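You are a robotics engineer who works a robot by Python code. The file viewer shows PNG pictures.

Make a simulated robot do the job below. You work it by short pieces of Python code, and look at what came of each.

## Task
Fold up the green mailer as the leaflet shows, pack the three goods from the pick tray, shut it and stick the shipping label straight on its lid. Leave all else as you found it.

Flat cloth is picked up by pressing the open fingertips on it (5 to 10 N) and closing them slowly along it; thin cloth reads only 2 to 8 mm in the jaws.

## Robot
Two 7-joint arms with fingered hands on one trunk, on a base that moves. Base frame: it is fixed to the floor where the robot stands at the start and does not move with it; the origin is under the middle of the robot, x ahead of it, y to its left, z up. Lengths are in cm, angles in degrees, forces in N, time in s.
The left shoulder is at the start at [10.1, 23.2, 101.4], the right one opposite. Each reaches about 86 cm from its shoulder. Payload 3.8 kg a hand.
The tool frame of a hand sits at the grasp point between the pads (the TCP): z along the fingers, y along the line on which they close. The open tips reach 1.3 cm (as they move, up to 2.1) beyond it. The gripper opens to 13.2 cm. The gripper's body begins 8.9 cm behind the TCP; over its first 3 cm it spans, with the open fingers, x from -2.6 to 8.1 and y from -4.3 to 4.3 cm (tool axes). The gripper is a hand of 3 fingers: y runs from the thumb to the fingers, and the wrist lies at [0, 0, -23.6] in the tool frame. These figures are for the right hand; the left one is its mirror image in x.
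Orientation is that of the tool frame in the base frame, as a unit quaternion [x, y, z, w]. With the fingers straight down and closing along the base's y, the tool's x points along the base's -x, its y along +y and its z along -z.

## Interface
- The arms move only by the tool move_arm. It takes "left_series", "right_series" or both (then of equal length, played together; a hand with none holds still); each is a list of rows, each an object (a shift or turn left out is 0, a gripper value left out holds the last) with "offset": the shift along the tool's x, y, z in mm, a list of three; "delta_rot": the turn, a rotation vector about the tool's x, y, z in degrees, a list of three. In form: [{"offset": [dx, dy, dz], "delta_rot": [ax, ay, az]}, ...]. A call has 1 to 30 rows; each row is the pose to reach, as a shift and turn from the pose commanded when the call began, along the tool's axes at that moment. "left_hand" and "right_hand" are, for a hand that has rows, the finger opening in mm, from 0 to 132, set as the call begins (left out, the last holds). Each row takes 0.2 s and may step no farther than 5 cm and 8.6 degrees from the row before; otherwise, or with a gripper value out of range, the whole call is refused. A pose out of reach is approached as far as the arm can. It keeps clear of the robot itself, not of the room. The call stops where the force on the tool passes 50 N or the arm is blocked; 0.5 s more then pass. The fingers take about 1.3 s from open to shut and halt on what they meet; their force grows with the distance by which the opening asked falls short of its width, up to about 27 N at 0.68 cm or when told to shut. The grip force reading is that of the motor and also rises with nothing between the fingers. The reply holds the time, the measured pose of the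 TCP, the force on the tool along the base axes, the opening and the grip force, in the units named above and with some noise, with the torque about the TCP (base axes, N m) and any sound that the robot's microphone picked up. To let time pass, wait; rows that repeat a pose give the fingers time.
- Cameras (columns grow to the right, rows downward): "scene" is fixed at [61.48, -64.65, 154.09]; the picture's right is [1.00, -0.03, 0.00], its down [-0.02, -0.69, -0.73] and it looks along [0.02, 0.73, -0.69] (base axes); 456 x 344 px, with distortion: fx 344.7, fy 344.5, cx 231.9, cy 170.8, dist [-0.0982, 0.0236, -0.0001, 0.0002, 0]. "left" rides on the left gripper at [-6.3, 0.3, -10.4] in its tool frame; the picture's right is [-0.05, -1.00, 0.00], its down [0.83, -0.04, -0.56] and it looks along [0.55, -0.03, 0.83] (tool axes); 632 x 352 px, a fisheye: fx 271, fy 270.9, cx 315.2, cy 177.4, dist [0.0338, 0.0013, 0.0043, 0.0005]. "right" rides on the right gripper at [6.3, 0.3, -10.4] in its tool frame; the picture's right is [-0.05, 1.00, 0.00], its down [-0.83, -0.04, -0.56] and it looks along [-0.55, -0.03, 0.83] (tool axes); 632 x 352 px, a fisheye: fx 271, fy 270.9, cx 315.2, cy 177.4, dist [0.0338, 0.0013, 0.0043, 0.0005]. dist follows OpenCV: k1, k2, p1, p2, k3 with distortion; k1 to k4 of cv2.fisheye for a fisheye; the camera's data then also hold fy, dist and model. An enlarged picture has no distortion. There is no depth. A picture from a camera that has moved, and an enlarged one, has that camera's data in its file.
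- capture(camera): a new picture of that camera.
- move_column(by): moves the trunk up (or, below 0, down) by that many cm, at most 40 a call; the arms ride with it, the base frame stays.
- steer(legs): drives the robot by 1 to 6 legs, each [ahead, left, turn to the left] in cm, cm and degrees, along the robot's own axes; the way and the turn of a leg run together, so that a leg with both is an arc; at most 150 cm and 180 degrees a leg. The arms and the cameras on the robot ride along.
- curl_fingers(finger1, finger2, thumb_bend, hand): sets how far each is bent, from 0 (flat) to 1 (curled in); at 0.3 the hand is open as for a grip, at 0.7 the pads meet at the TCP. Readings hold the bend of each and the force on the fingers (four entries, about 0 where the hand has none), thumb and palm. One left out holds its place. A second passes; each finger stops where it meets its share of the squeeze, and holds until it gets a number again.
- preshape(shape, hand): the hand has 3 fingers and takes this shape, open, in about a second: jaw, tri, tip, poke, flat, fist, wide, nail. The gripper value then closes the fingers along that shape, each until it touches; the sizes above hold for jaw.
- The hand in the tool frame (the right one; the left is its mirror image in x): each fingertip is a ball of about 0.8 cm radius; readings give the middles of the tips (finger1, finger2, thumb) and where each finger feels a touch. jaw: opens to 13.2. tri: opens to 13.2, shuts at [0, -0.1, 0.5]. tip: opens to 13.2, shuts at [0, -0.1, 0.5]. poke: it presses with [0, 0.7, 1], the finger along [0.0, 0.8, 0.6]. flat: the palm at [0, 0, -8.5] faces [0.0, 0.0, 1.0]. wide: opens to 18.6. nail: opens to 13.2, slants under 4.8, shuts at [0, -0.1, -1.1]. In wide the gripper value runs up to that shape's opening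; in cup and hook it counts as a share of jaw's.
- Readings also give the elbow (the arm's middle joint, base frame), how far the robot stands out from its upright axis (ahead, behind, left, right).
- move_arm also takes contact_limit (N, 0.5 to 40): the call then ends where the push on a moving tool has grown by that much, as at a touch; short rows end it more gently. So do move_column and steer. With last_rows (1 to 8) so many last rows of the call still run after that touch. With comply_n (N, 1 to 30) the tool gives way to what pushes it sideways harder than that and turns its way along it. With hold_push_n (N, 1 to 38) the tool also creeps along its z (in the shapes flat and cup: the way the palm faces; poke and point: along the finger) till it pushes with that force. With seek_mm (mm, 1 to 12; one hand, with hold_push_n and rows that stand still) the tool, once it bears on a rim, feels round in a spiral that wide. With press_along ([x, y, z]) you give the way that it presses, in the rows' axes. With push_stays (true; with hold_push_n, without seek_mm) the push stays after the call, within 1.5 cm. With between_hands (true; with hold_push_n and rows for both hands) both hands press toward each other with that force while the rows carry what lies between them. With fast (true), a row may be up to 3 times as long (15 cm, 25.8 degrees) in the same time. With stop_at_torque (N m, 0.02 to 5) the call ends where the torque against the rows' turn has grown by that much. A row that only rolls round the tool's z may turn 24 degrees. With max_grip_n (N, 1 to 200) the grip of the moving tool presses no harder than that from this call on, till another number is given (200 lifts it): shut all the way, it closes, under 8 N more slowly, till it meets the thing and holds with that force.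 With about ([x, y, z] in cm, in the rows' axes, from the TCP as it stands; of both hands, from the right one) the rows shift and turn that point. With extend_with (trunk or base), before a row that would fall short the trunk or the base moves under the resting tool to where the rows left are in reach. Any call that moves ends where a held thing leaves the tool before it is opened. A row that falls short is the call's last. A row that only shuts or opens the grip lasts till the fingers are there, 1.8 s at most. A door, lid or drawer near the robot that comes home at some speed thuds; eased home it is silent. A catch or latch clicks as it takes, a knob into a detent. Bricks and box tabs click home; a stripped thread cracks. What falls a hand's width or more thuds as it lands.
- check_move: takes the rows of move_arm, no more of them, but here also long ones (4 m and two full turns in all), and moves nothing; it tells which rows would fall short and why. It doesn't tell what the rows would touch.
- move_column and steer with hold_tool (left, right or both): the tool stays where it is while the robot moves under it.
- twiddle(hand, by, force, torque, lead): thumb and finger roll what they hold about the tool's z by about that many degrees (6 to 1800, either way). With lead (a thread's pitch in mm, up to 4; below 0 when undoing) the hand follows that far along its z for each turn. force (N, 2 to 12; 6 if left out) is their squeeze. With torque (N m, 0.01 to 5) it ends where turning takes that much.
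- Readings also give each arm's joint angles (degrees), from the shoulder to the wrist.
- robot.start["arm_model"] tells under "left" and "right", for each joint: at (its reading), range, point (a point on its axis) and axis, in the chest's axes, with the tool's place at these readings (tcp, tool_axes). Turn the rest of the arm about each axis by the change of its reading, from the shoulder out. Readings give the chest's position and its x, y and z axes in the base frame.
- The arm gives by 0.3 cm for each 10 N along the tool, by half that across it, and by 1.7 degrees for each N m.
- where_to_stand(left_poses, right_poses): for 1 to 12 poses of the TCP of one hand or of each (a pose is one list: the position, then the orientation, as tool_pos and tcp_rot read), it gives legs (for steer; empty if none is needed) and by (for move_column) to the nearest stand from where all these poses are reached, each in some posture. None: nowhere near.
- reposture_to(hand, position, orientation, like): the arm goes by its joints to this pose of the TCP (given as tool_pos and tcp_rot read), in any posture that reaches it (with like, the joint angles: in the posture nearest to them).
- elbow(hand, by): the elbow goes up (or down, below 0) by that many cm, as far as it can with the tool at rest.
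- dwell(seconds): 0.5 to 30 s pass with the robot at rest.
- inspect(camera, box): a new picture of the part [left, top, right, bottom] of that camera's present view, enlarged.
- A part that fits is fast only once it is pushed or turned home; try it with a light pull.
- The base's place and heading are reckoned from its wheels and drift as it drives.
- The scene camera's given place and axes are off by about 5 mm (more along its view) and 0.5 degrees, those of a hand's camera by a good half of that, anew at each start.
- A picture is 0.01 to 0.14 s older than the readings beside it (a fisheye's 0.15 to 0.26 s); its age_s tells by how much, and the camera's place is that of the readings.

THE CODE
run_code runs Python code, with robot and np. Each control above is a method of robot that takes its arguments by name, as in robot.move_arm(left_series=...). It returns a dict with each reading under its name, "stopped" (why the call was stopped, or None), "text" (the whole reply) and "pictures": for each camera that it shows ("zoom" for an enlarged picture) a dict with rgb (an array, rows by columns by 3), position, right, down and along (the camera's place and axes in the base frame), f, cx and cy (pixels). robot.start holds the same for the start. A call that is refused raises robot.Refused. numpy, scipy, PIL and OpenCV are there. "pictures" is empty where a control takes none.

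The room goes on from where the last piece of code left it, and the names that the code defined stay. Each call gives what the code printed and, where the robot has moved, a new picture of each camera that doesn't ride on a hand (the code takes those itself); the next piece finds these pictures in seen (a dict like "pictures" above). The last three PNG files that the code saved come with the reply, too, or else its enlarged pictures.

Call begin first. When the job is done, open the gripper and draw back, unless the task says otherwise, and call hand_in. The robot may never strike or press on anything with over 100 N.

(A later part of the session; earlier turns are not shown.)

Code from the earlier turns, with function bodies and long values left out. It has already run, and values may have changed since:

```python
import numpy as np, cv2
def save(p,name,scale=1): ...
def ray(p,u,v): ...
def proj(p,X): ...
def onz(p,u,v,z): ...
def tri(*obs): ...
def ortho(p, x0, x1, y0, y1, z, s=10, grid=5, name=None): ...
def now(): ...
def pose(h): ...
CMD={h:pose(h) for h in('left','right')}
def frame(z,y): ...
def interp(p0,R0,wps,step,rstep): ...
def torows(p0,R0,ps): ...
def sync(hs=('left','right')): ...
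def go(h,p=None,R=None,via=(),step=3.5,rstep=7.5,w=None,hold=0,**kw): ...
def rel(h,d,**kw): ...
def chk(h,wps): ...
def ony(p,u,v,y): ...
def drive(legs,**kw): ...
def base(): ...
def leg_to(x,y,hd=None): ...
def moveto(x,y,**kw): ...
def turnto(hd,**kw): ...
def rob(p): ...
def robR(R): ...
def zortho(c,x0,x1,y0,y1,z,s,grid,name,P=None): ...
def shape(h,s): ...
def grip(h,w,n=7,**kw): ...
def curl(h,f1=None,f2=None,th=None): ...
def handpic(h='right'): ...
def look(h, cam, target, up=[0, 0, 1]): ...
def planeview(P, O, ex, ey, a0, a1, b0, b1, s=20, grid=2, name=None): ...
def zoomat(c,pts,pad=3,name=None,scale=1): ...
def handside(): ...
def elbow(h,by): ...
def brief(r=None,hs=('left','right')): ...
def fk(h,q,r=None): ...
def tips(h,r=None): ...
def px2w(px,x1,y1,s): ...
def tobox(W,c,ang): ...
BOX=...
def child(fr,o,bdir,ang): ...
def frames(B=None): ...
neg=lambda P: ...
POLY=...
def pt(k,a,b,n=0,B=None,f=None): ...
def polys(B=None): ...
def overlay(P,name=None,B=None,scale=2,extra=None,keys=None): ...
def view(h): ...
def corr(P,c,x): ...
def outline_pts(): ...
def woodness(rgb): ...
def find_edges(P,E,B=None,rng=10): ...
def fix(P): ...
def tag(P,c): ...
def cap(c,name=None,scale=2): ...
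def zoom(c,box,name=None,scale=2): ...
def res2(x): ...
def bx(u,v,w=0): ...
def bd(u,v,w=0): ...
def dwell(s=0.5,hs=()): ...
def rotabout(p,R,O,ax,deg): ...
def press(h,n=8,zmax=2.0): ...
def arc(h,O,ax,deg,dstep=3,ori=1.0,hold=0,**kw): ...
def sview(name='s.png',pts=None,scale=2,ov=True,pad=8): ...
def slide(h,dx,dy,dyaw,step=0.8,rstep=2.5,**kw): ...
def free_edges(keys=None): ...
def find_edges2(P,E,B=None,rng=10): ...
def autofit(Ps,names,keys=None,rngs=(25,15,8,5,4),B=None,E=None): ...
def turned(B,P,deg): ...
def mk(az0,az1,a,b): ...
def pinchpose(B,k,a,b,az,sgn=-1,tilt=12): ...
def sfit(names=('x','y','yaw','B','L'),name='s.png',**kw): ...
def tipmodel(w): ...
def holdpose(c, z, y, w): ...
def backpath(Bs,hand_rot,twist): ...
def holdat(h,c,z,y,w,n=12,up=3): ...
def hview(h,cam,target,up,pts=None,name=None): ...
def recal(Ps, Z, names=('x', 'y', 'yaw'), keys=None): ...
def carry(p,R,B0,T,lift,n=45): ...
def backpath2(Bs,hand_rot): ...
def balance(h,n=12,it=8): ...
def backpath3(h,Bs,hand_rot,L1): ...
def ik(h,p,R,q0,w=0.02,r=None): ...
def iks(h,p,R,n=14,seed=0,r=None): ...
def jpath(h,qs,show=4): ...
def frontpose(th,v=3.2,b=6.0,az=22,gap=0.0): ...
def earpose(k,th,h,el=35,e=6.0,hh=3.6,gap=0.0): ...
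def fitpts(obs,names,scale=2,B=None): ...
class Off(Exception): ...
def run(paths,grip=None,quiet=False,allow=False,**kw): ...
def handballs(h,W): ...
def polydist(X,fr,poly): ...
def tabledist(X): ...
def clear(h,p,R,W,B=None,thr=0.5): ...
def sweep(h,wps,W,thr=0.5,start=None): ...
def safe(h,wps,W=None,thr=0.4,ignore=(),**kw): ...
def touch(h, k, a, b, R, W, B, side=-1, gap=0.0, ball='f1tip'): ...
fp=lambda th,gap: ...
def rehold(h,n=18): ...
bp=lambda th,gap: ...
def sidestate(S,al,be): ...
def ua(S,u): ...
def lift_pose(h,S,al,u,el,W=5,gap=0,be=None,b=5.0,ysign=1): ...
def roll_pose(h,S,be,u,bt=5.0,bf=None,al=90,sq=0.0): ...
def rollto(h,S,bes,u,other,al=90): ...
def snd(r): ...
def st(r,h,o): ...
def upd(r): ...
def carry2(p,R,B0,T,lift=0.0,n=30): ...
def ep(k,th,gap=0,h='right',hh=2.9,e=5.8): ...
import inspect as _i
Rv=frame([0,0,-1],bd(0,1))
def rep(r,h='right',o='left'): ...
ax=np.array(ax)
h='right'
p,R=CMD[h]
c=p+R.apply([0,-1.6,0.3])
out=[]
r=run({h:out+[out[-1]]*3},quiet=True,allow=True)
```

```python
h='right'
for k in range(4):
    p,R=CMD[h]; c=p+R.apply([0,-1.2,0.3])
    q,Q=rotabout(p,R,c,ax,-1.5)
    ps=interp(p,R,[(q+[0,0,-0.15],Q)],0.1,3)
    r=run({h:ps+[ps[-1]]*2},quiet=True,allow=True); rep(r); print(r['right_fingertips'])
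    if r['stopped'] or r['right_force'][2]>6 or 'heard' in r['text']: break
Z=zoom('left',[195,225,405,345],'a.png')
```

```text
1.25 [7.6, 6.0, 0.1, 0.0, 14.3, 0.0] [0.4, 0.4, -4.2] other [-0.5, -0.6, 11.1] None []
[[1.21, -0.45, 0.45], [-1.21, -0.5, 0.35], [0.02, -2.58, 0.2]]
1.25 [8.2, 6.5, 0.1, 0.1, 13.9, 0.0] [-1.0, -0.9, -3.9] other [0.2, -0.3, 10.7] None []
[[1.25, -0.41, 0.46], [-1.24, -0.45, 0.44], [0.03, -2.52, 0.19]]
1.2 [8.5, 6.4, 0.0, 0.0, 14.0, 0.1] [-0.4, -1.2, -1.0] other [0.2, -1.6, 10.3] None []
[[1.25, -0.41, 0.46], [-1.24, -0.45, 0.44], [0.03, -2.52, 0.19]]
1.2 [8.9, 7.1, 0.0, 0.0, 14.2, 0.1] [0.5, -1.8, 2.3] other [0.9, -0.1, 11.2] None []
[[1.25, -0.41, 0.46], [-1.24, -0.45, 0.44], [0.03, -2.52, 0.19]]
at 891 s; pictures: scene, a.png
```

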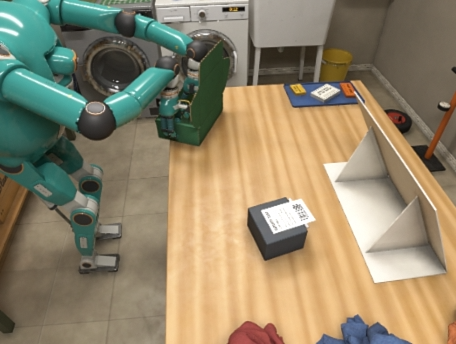

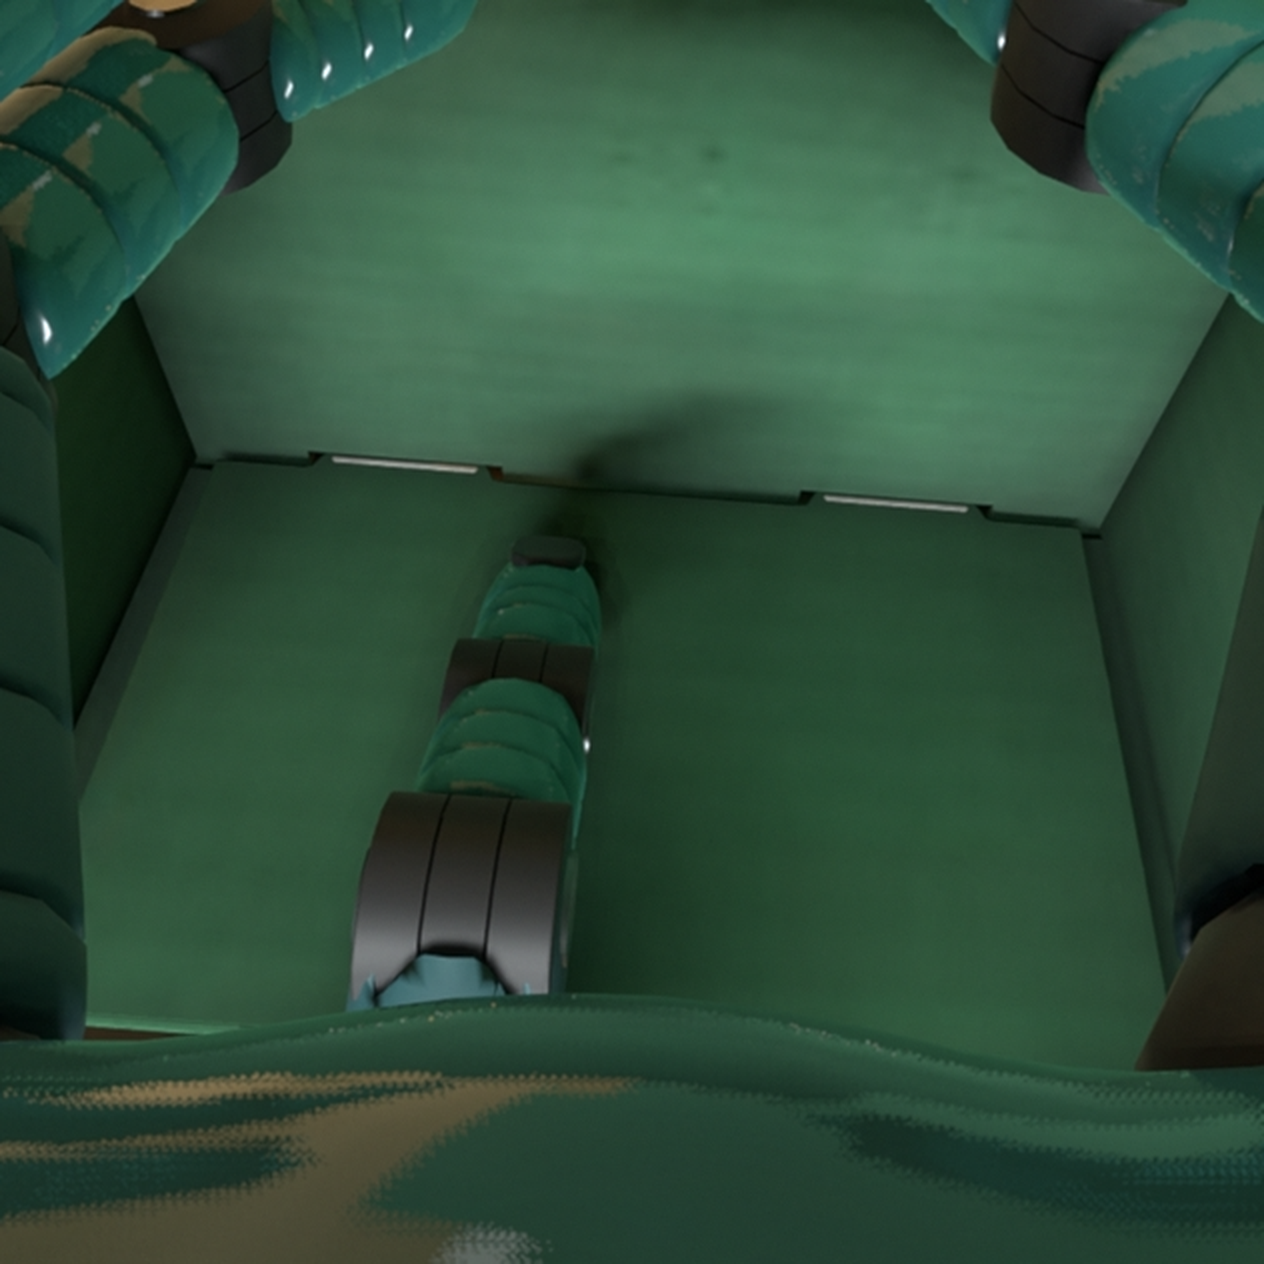

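```python
h='right'
p,R=CMD[h]
r=run({h:[CMD[h]]*6},grip={h:0},max_grip_n=5,quiet=True,allow=True); rep(r); print(r['right_fingertips'])
Z=zoom('left',[205,235,395,305],'a.png')
r=run({h:[CMD[h]]*6},grip={h:24},quiet=True,allow=True); rep(r); print(r['right_fingertips'])
Z=zoom('left',[205,235,395,305],'b.png')
```

```text
NOTE> heard: click, click
1.36 [1.9, 0.6, 0.0, 0.0, 0.3, 0.0] [0.7, -3.0, 0.9] other [-0.9, -0.1, 10.5] None ['heard: click, click']
[[1.1, -0.27, 0.35], [-1.23, -0.26, 0.44], [-0.03, -2.81, 0.32]]
2.53 [0.0, 0.0, 0.0, 0.1, 4.8, 0.0] [2.0, 3.6, -0.3] other [-0.7, -1.3, 10.4] None []
[[1.22, 1.99, 0.51], [-1.17, 2.0, 0.5], [0.01, -2.3, 0.52]]
at 895 s; pictures: scene, a.png, b.png
```

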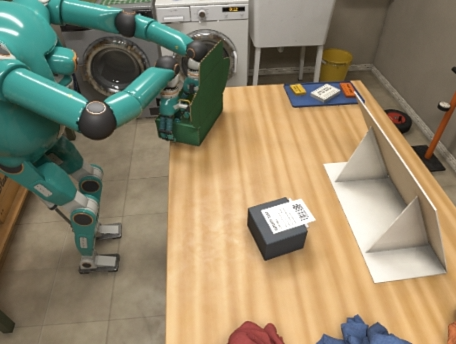

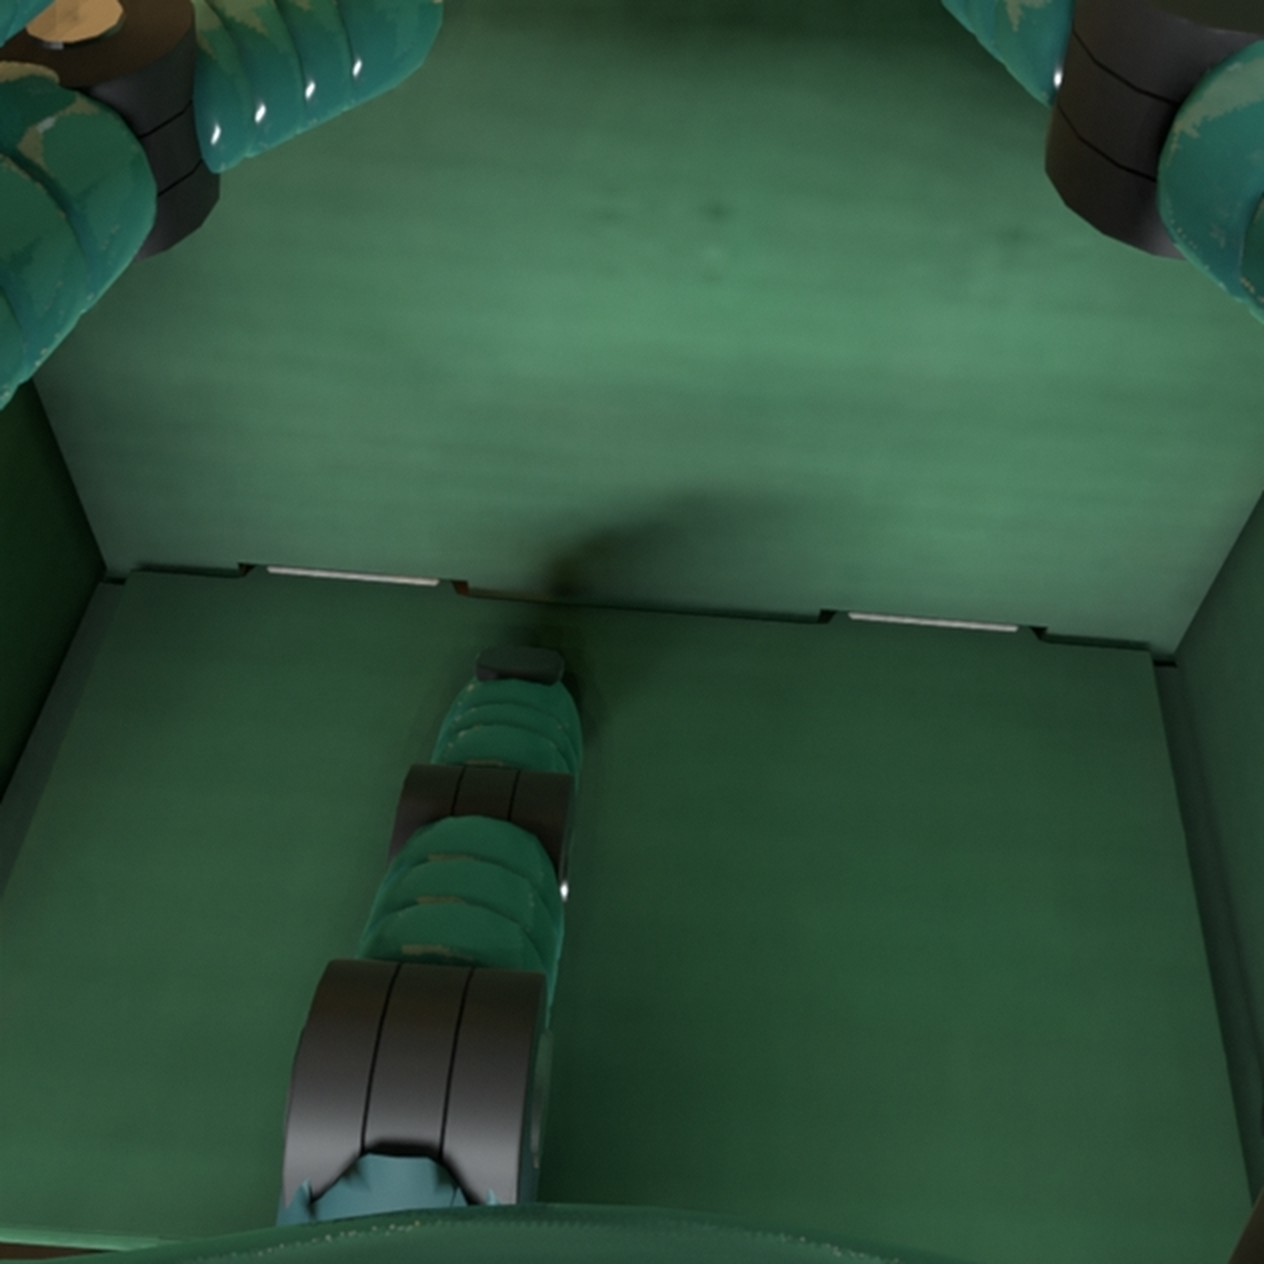

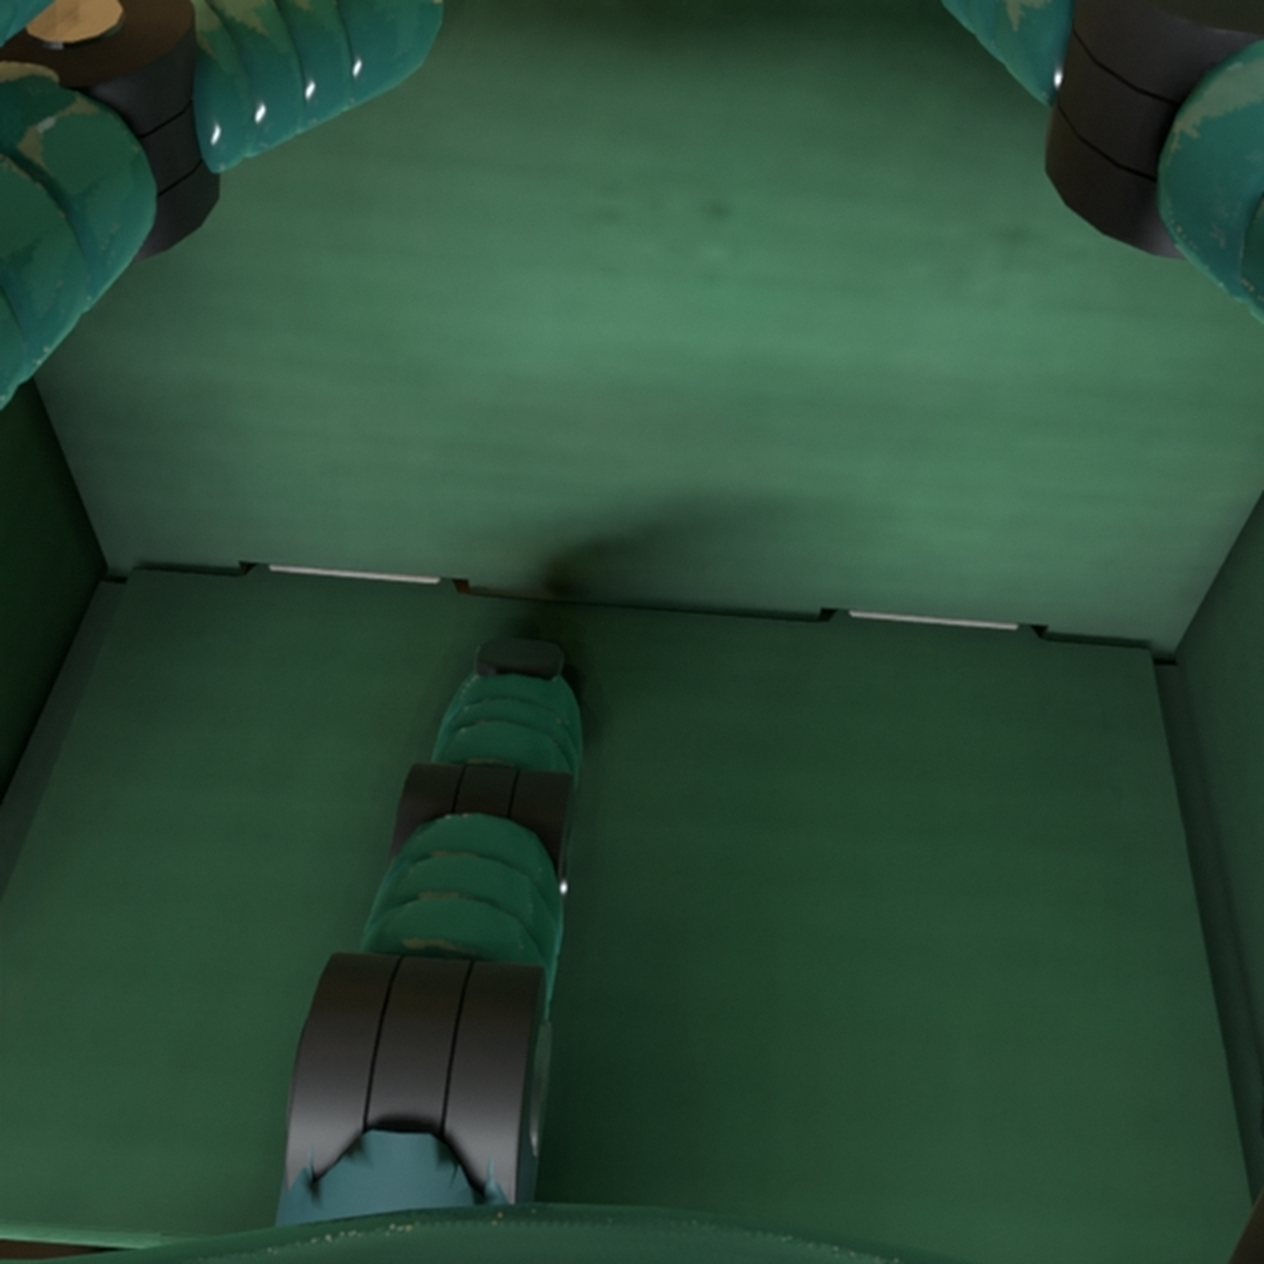

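```python
h='right'
BOX.update(sidestate('L',90,180))
r=run({h:[CMD[h]]*4},grip={h:55},quiet=True,allow=True); rep(r)
r=go(h,bx(1.3,10.9,4.6),Rv,quiet=True,step=0.8); rep(r)
Z=zoom('left',[205,235,395,305],'a.png')
r=grip(h,0,n=8,max_grip_n=10,allow=True,quiet=True); rep(r); print(r['right_fingertips'])
P=cap('right','b.png'); overlay(P,'b.png')
```

```text
5.44 [0.0, 0.0, 0.0, 0.0, 0.0, 0.0] [0.0, -0.3, 0.4] other [-0.5, -1.2, 10.0] None []
5.44 [0.0, 0.0, 0.0, 0.0, 0.0, 0.0] [0.0, -0.2, 0.4] other [-1.0, -1.7, 10.0] None []
0.65 [4.6, 4.9, 0.0, 0.0, 7.1, 0.1] [-1.5, -2.7, -0.5] other [-0.5, -0.2, 10.0] None []
[[1.21, 1.4, 0.52], [-1.24, 1.24, 0.54], [0.04, -0.81, 0.36]]
at 902 s; pictures: scene, a.png, b.png
```

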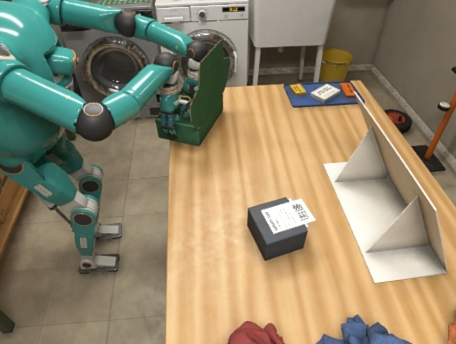

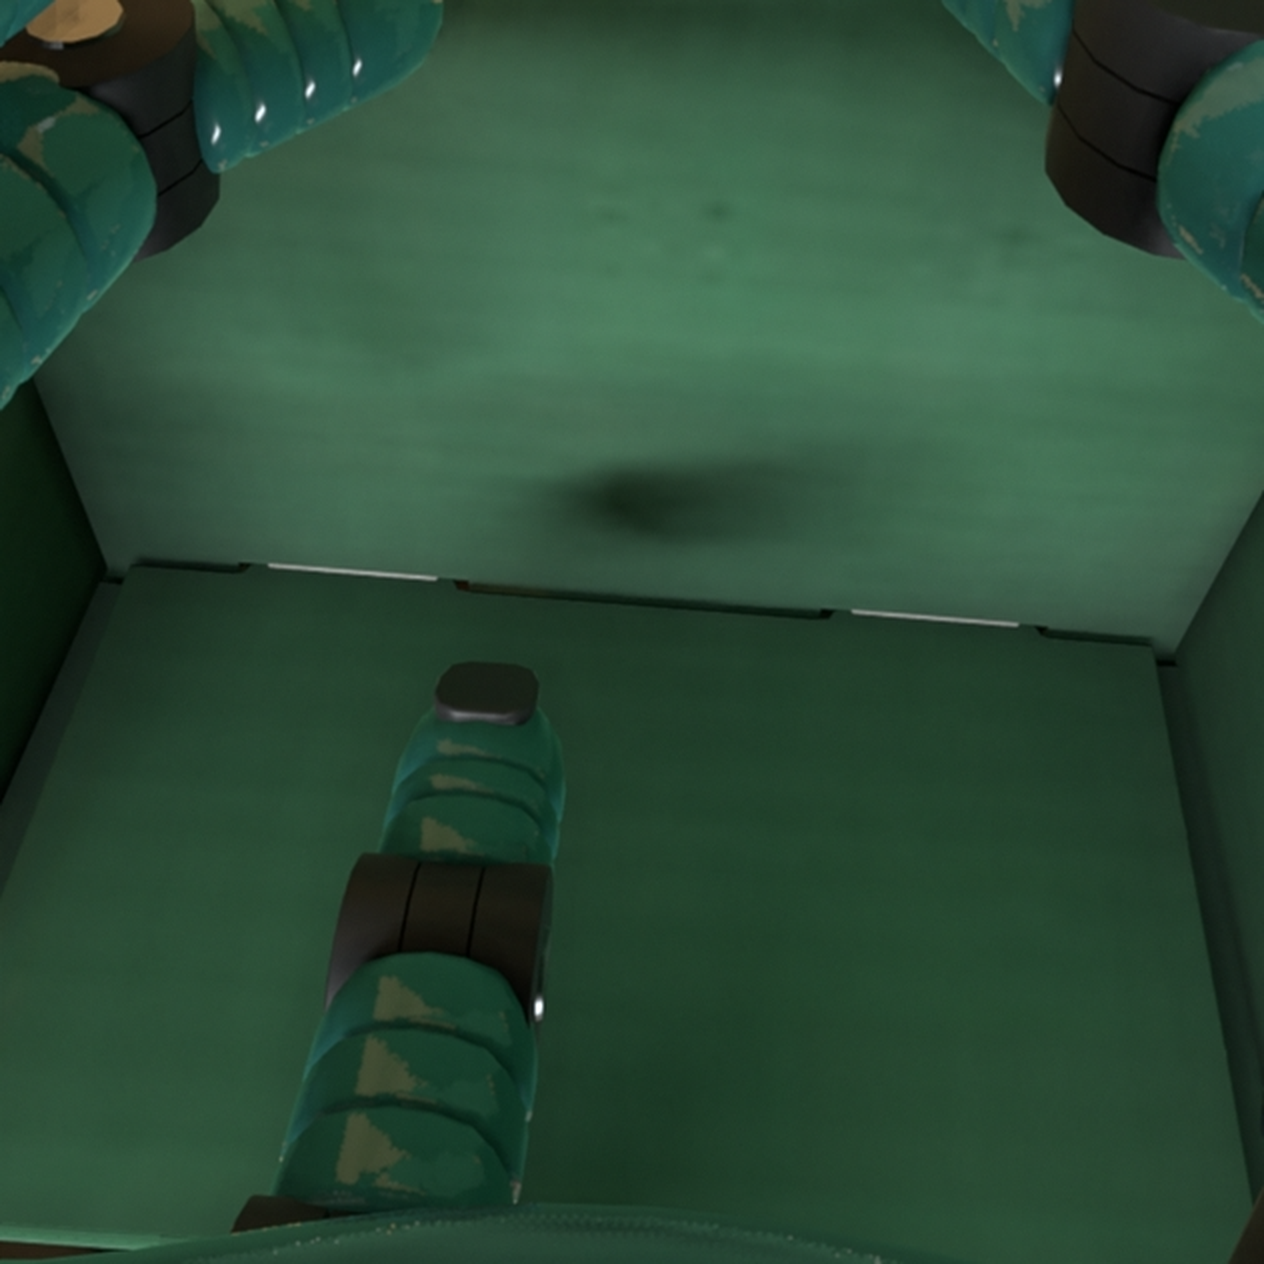

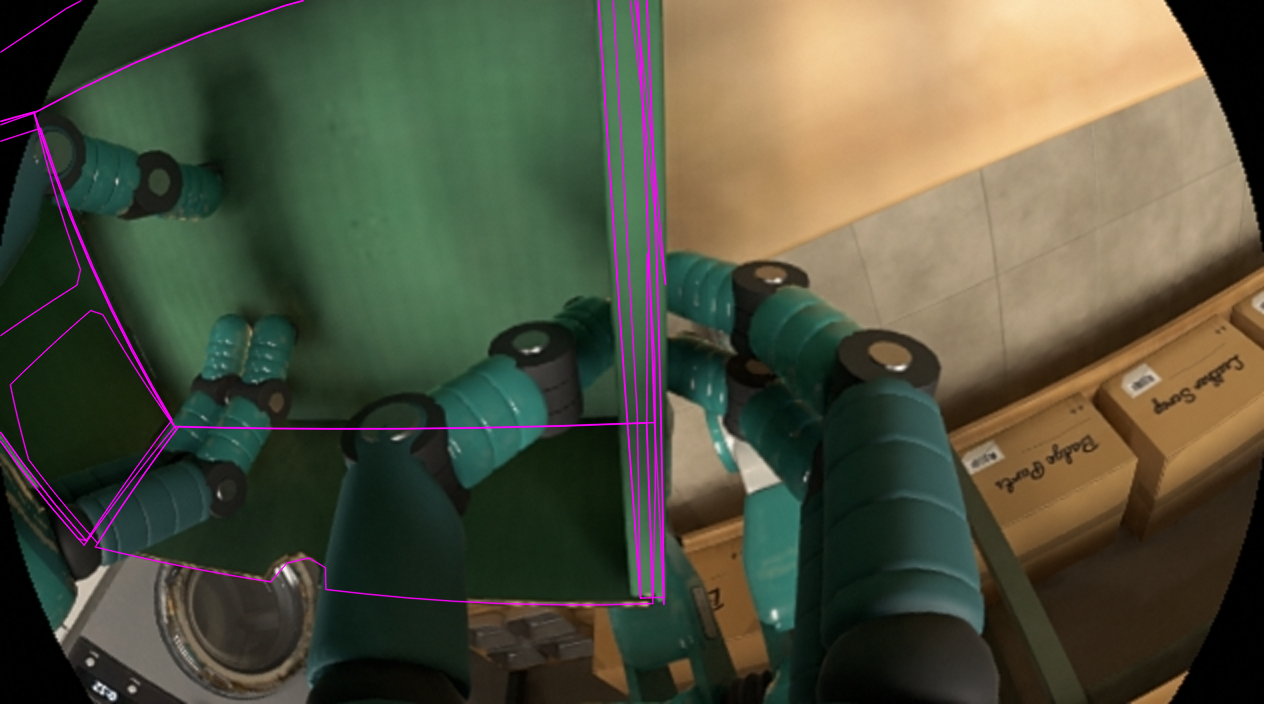

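```python
p,R=pose('left')
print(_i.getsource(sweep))
r=go('left',p+[0,0,1.2],R,step=0.6,quiet=True)
wps=[(p+[0,0,11]+bd(1.0,0),R),(p+[0,0,14]+bd(6,-8),R)]
print(sweep('left',wps,4,0.4)); print(chk('left',wps))
TG={**BOX,'x':59.0,'y':46.0,'yaw':-180.0}
PC=carry2(*CMD['right'],BOX,TG,lift=0.1)
print(robot.check_move(right_series=torows(*CMD['right'],PC))['text'])
```

```text
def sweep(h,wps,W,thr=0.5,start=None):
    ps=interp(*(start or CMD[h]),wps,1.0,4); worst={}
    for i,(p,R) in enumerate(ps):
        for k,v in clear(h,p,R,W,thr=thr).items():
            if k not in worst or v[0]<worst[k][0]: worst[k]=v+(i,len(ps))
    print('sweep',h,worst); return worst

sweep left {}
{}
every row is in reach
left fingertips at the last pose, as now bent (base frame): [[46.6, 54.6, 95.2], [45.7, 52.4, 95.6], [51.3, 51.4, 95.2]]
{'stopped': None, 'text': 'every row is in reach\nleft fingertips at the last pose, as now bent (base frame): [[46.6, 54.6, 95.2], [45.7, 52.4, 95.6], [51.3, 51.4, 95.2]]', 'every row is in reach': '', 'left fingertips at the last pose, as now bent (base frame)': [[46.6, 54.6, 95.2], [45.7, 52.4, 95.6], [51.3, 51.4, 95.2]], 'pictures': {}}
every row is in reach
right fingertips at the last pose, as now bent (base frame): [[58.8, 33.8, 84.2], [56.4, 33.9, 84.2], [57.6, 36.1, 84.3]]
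at 903 s; pictures: scene
```

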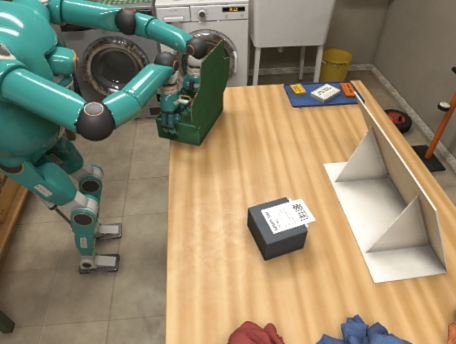

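```python
r=safe('left',wps,4,quiet=True)
r=run({'right':PC+[PC[-1]]},quiet=True,allow=True); rep(r)
BOX.update(TG)
Z=zoom('scene',[140,20,280,160],'a.png'); overlay(Z,'a.png')
P=cap('right','b.png'); overlay(P,'b.png')
P=cap('left','c.png'); overlay(P,'c.png')
print({k:np.array(v).round(2).tolist() for k,v in POLY.items() if k in ('L','T','DL','DR','F')})
```

```text
sweep left {}
0.71 [4.9, 4.9, 0.1, 0.0, 9.5, 0.0] [-0.6, -0.3, -0.3] other [-0.1, -0.2, -0.9] None []
{'F': [[-11.3, 0.0], [-11.3, 7.35], [-1.13, 7.35], [-0.8, 6.55], [0.0, 6.25], [0.8, 6.55], [1.13, 7.35], [11.3, 7.35], [11.3, 0.0]], 'L': [[-10.5, 0.0], [-10.5, 14.8], [10.5, 14.8], [10.5, 0.0]], 'T': [[-9.95, 0.0], [-9.95, 4.8], [-9.4, 6.2], [-8.0, 6.78], [8.0, 6.78], [9.4, 6.2], [9.95, 4.8], [9.95, 0.0]], 'DL': [[-0.1, 0.0], [-0.55, 1.6], [-1.6, 3.2], [-3.55, 4.75], [-6.4, 6.5], [-11.75, 6.5], [-14.1, 0.0]], 'DR': [[0.1, 0.0], [0.55, 1.6], [1.6, 3.2], [3.55, 4.75], [6.4, 6.5], [11.75, 6.5], [14.1, 0.0]]}
at 911 s; pictures: scene, a.png, b.png, c.png
```

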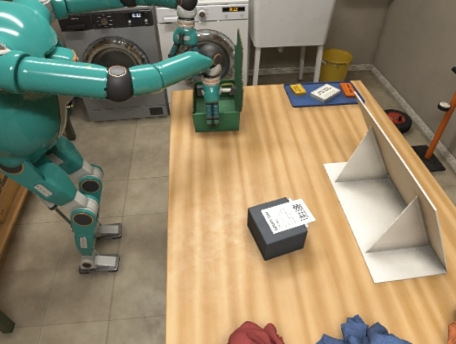

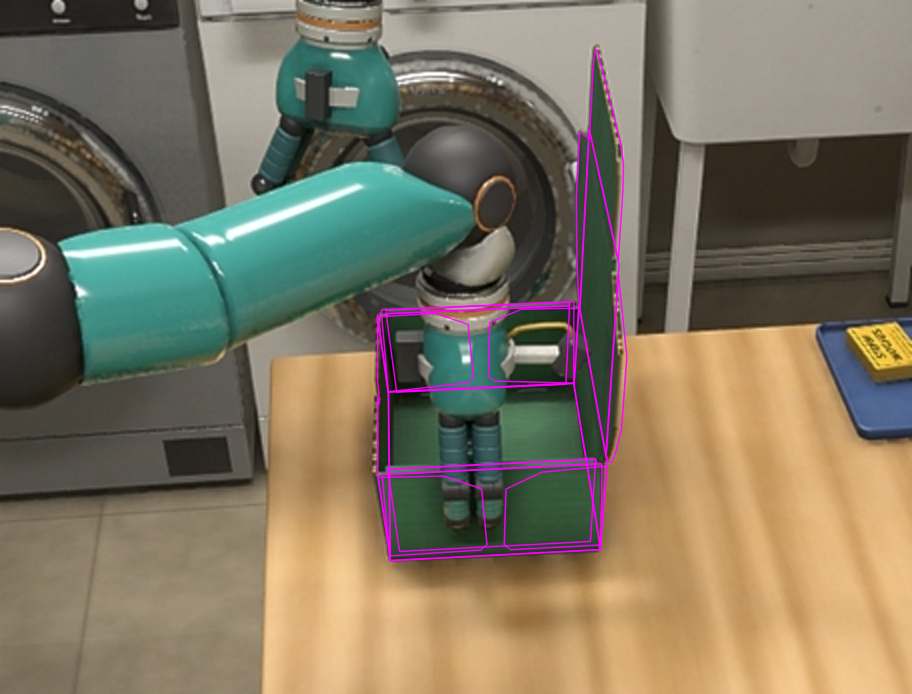

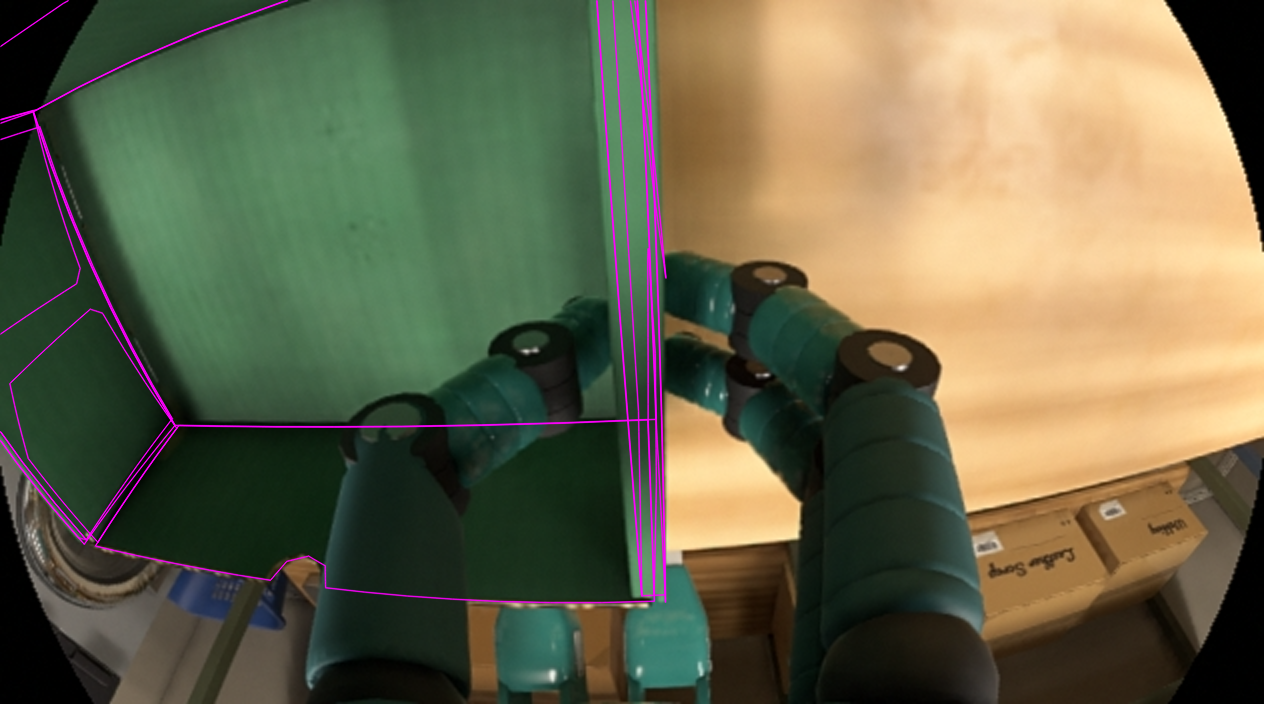

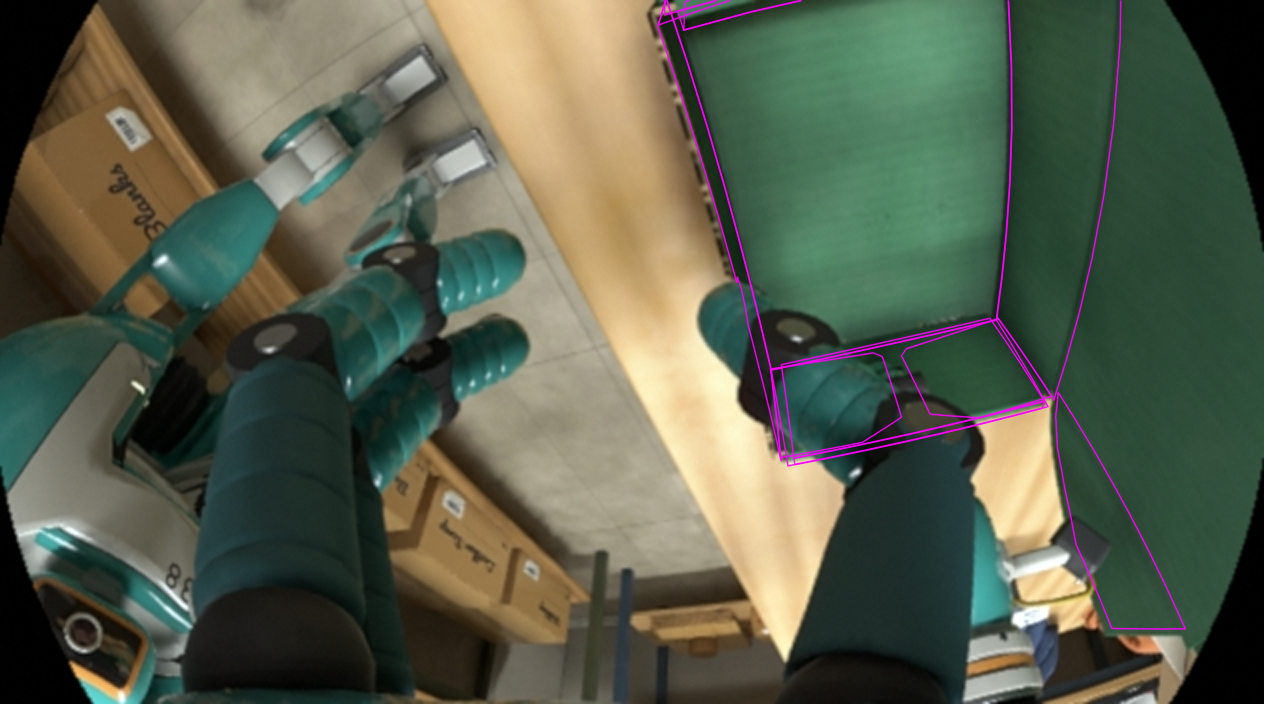

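```python
h='right'
r=run({h:[CMD[h]]*4},grip={h:45},quiet=True,allow=True,max_grip_n=200)
p,R=CMD[h]
r=safe(h,[(p+[-1,0,8],R),(p+[-8,-10,14],R)],4.5,quiet=True,ignore=('SL','IL','TL'))
brief()
```

```text
sweep right {}
l p [48.52 52.62 95.62] z [-0.11 -0.14 -0.98] y [-0.92  0.38  0.05] F [0.6, 0.1, 0.0] w 4.06 g 0.1
r p [49.88 25.27 98.68] z [-0.  0. -1.] y [-0. -1.  0.] F [0.0, 0.3, -0.2] w 4.54 g 0.0
   elb [28.84, 75.69, 116.32] q [98.9, 37.1, -65.3, 68.9, -83.6, 93.9, 26.2]
   elb [29.65, 4.19, 116.12] q [89.7, 57.9, -54.1, 86.6, -92.0, 102.6, -37.8]
at 914 s; pictures: scene
```

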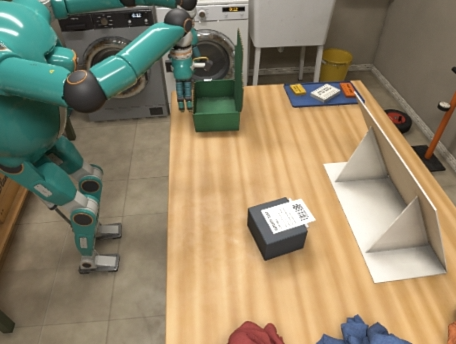

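```python
Rd=frame([0,0,-1],[0,1,0])
print(now()['left_joint angles'],now()['right_joint angles'])
print(CMD['right'][1].apply([0,1,0]))
# right: rotate from y=-Y to y=+X to y=+Y?  check the roll room
print([l for l in now()['text'].split('\n') if 'allow' in l])
Z=zoom('scene',[175,20,275,140],'a.png')
Z=zoom('scene',[240,190,325,265],'b.png')
Z=zoom('scene',[275,65,375,120],'c.png')
```

```text
[98.9, 37.1, -65.3, 68.9, -83.6, 93.9, 26.2] [89.7, 57.9, -54.1, 86.6, -92.0, 102.6, -37.8]
[-0. -1. -0.]
["right joints allow a turn about the tool's z of: [210.0, -130.0]"]
at 914 s; pictures: a.png, b.png, c.png
```

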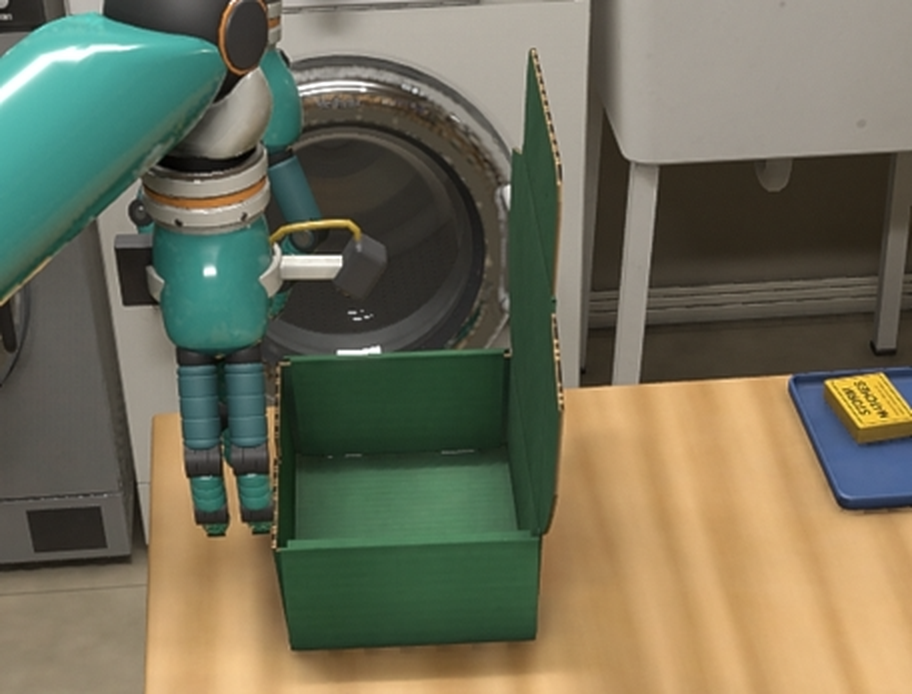

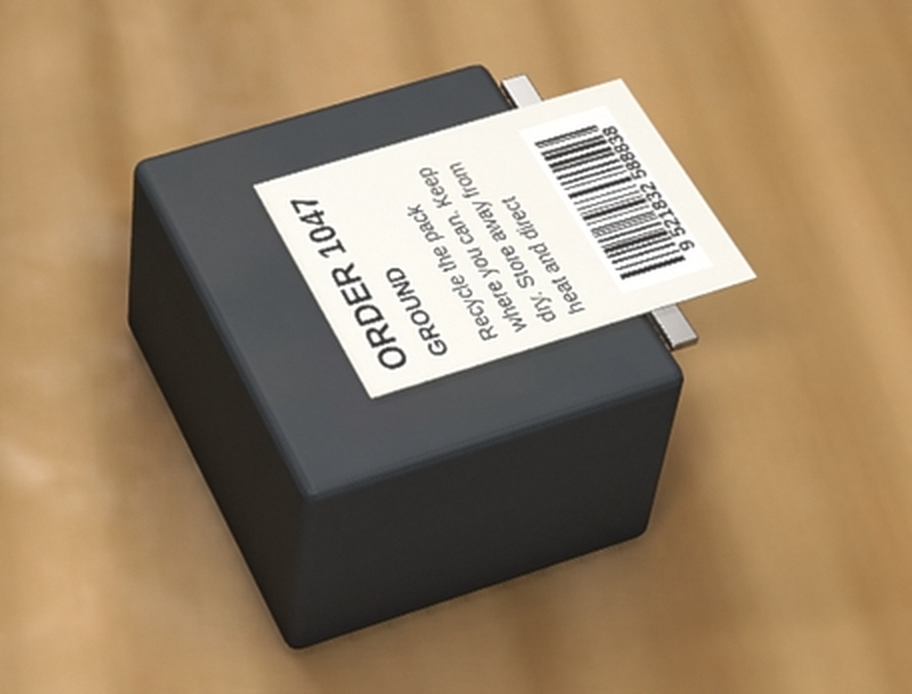

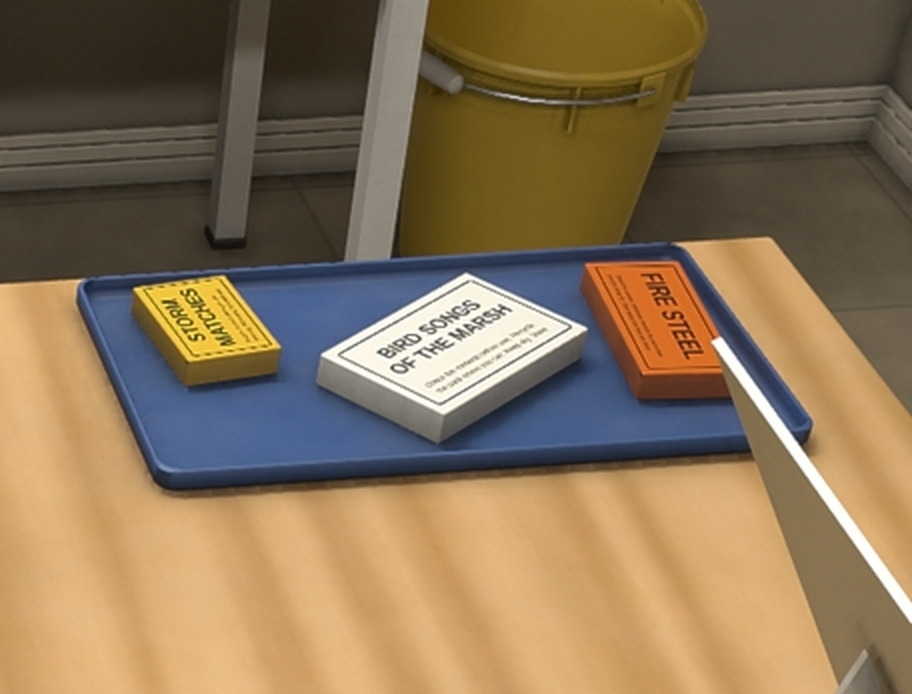

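```python
RL0=frame([0,0,-1],[0,1,0]); RR0=frame([0,0,-1],[0,-1,0])
def both(tl,tr,step=3.5,rstep=7.5,**kw):
    a=interp(*CMD['left'],tl,step,rstep); b=interp(*CMD['right'],tr,step,rstep); n=max(len(a),len(b))
    a+= [a[-1]]*(n-len(a)); b+=[b[-1]]*(n-len(b)); return run({'left':a,'right':b},**kw)
tl=[(rob([40,22,101]),robR(RL0))]; tr=[(rob([40,-24,101]),robR(RR0))]
print(chk('left',tl)['text'][:40],chk('right',tr)['text'][:40]); sweep('left',tl,4); sweep('right',tr,4.5)
r=both(tl,tr,quiet=True); brief()
r=moveto(0,118)
```

```text
every row is in reach
left fingertips at the last pose, as now bent (base frame): [[33.0, 71.0, 100.5], [30.6, 70.8, 100.5], [32.3, 65.3, 100.6]]
every row is in reach
right fingertips at the last pose, as now bent (base frame): [[37.1, 19.4, 100.4], [34.7, 19.2, 100.4], [35.4, 25.5, 100.5]]
every row is in reach
left fingertips at every row is in reach
right fingertips a
sweep left {}
sweep right {}
l p [ 32.    68.09 100.96] z [-0.01  0.   -1.  ] y [-0.08  1.    0.  ] F [0.4, -0.3, 0.7] w 4.06 g 0.0
r p [ 35.63  22.39 100.76] z [-0.01 -0.   -1.  ] y [ 0.08 -1.   -0.  ] F [0.1, -0.5, 0.0] w 4.54 g 0.0
   elb [16.72, 93.22, 119.45] q [89.6, 75.1, -54.1, 121.3, -78.3, 98.6, -21.8]
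   elb [22.96, -4.0, 119.08] q [85.5, 77.6, -50.2, 121.5, -78.6, 99.2, -24.8]
[0.12, 117.17, 4.1] None [48.7, 28.0, 54.7, 55.8]
at 923 s; pictures: scene
```

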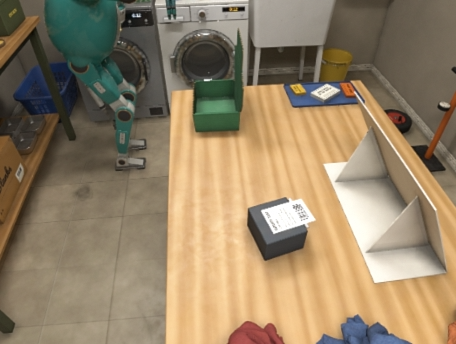

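```python
r=moveto(28,116)
r=turnto(-88)
P=cap('left','a.png'); overlay(P,'a.png')
P=cap('right','b.png')
```

```text
[28.51, 116.39, 4.0] None [48.7, 28.0, 54.6, 55.9]
[28.52, 116.67, -88.6] None [48.7, 28.0, 54.6, 55.9]
at 930 s; pictures: scene, a.png, b.png
```

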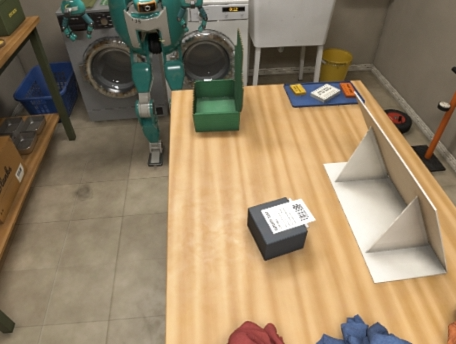

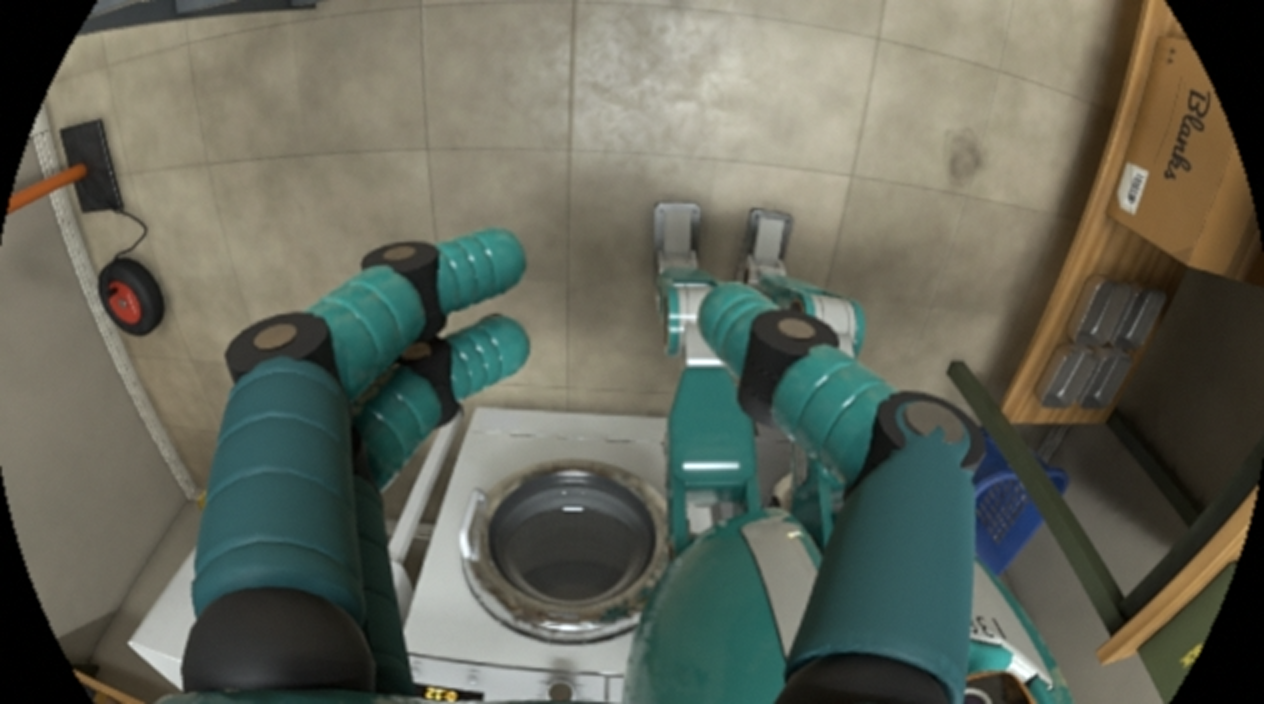

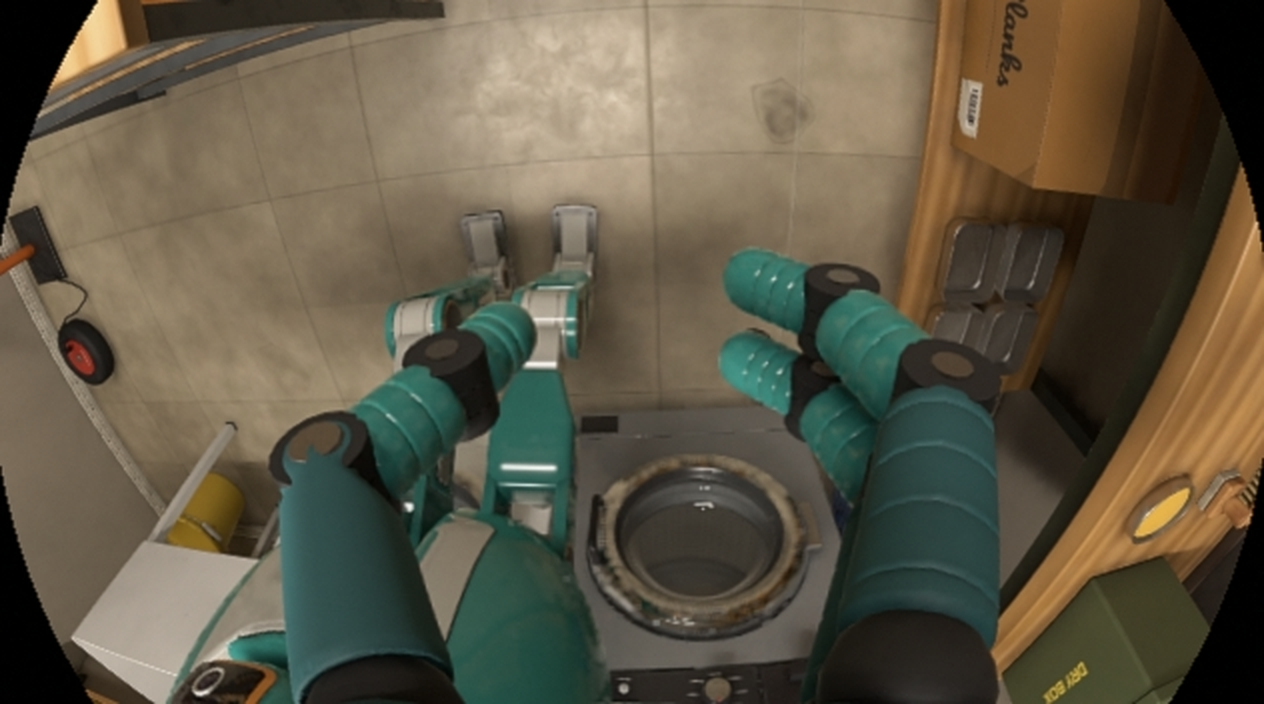

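```python
r=moveto(104,117)
r=moveto(104,107)
P=cap('left','a.png'); overlay(P,'a.png')
P=cap('right','b.png'); overlay(P,'b.png')
brief()
```

```text
[103.74, 117.38, -89.1] None [48.7, 28.0, 54.6, 55.8]
[103.86, 107.1, -89.2] None [48.6, 28.0, 54.6, 55.9]
l p [126.48  67.33 100.99] z [ 0.    0.01 -1.  ] y [1.   0.02 0.  ] F [-0.2, 1.3, 0.1] w 4.06 g 0.0
r p [ 80.69  66.74 100.83] z [ 0.  0. -1.] y [-1.   -0.02 -0.  ] F [-0.4, -0.3, 0.4] w 4.54 g 0.0
   elb [152.31, 80.81, 119.55] q [89.6, 75.0, -54.2, 121.2, -78.3, 98.7, -21.6]
   elb [54.91, 81.12, 119.29] q [85.6, 77.6, -50.2, 121.5, -78.6, 99.2, -24.8]
at 939 s; pictures: scene, a.png, b.png
```

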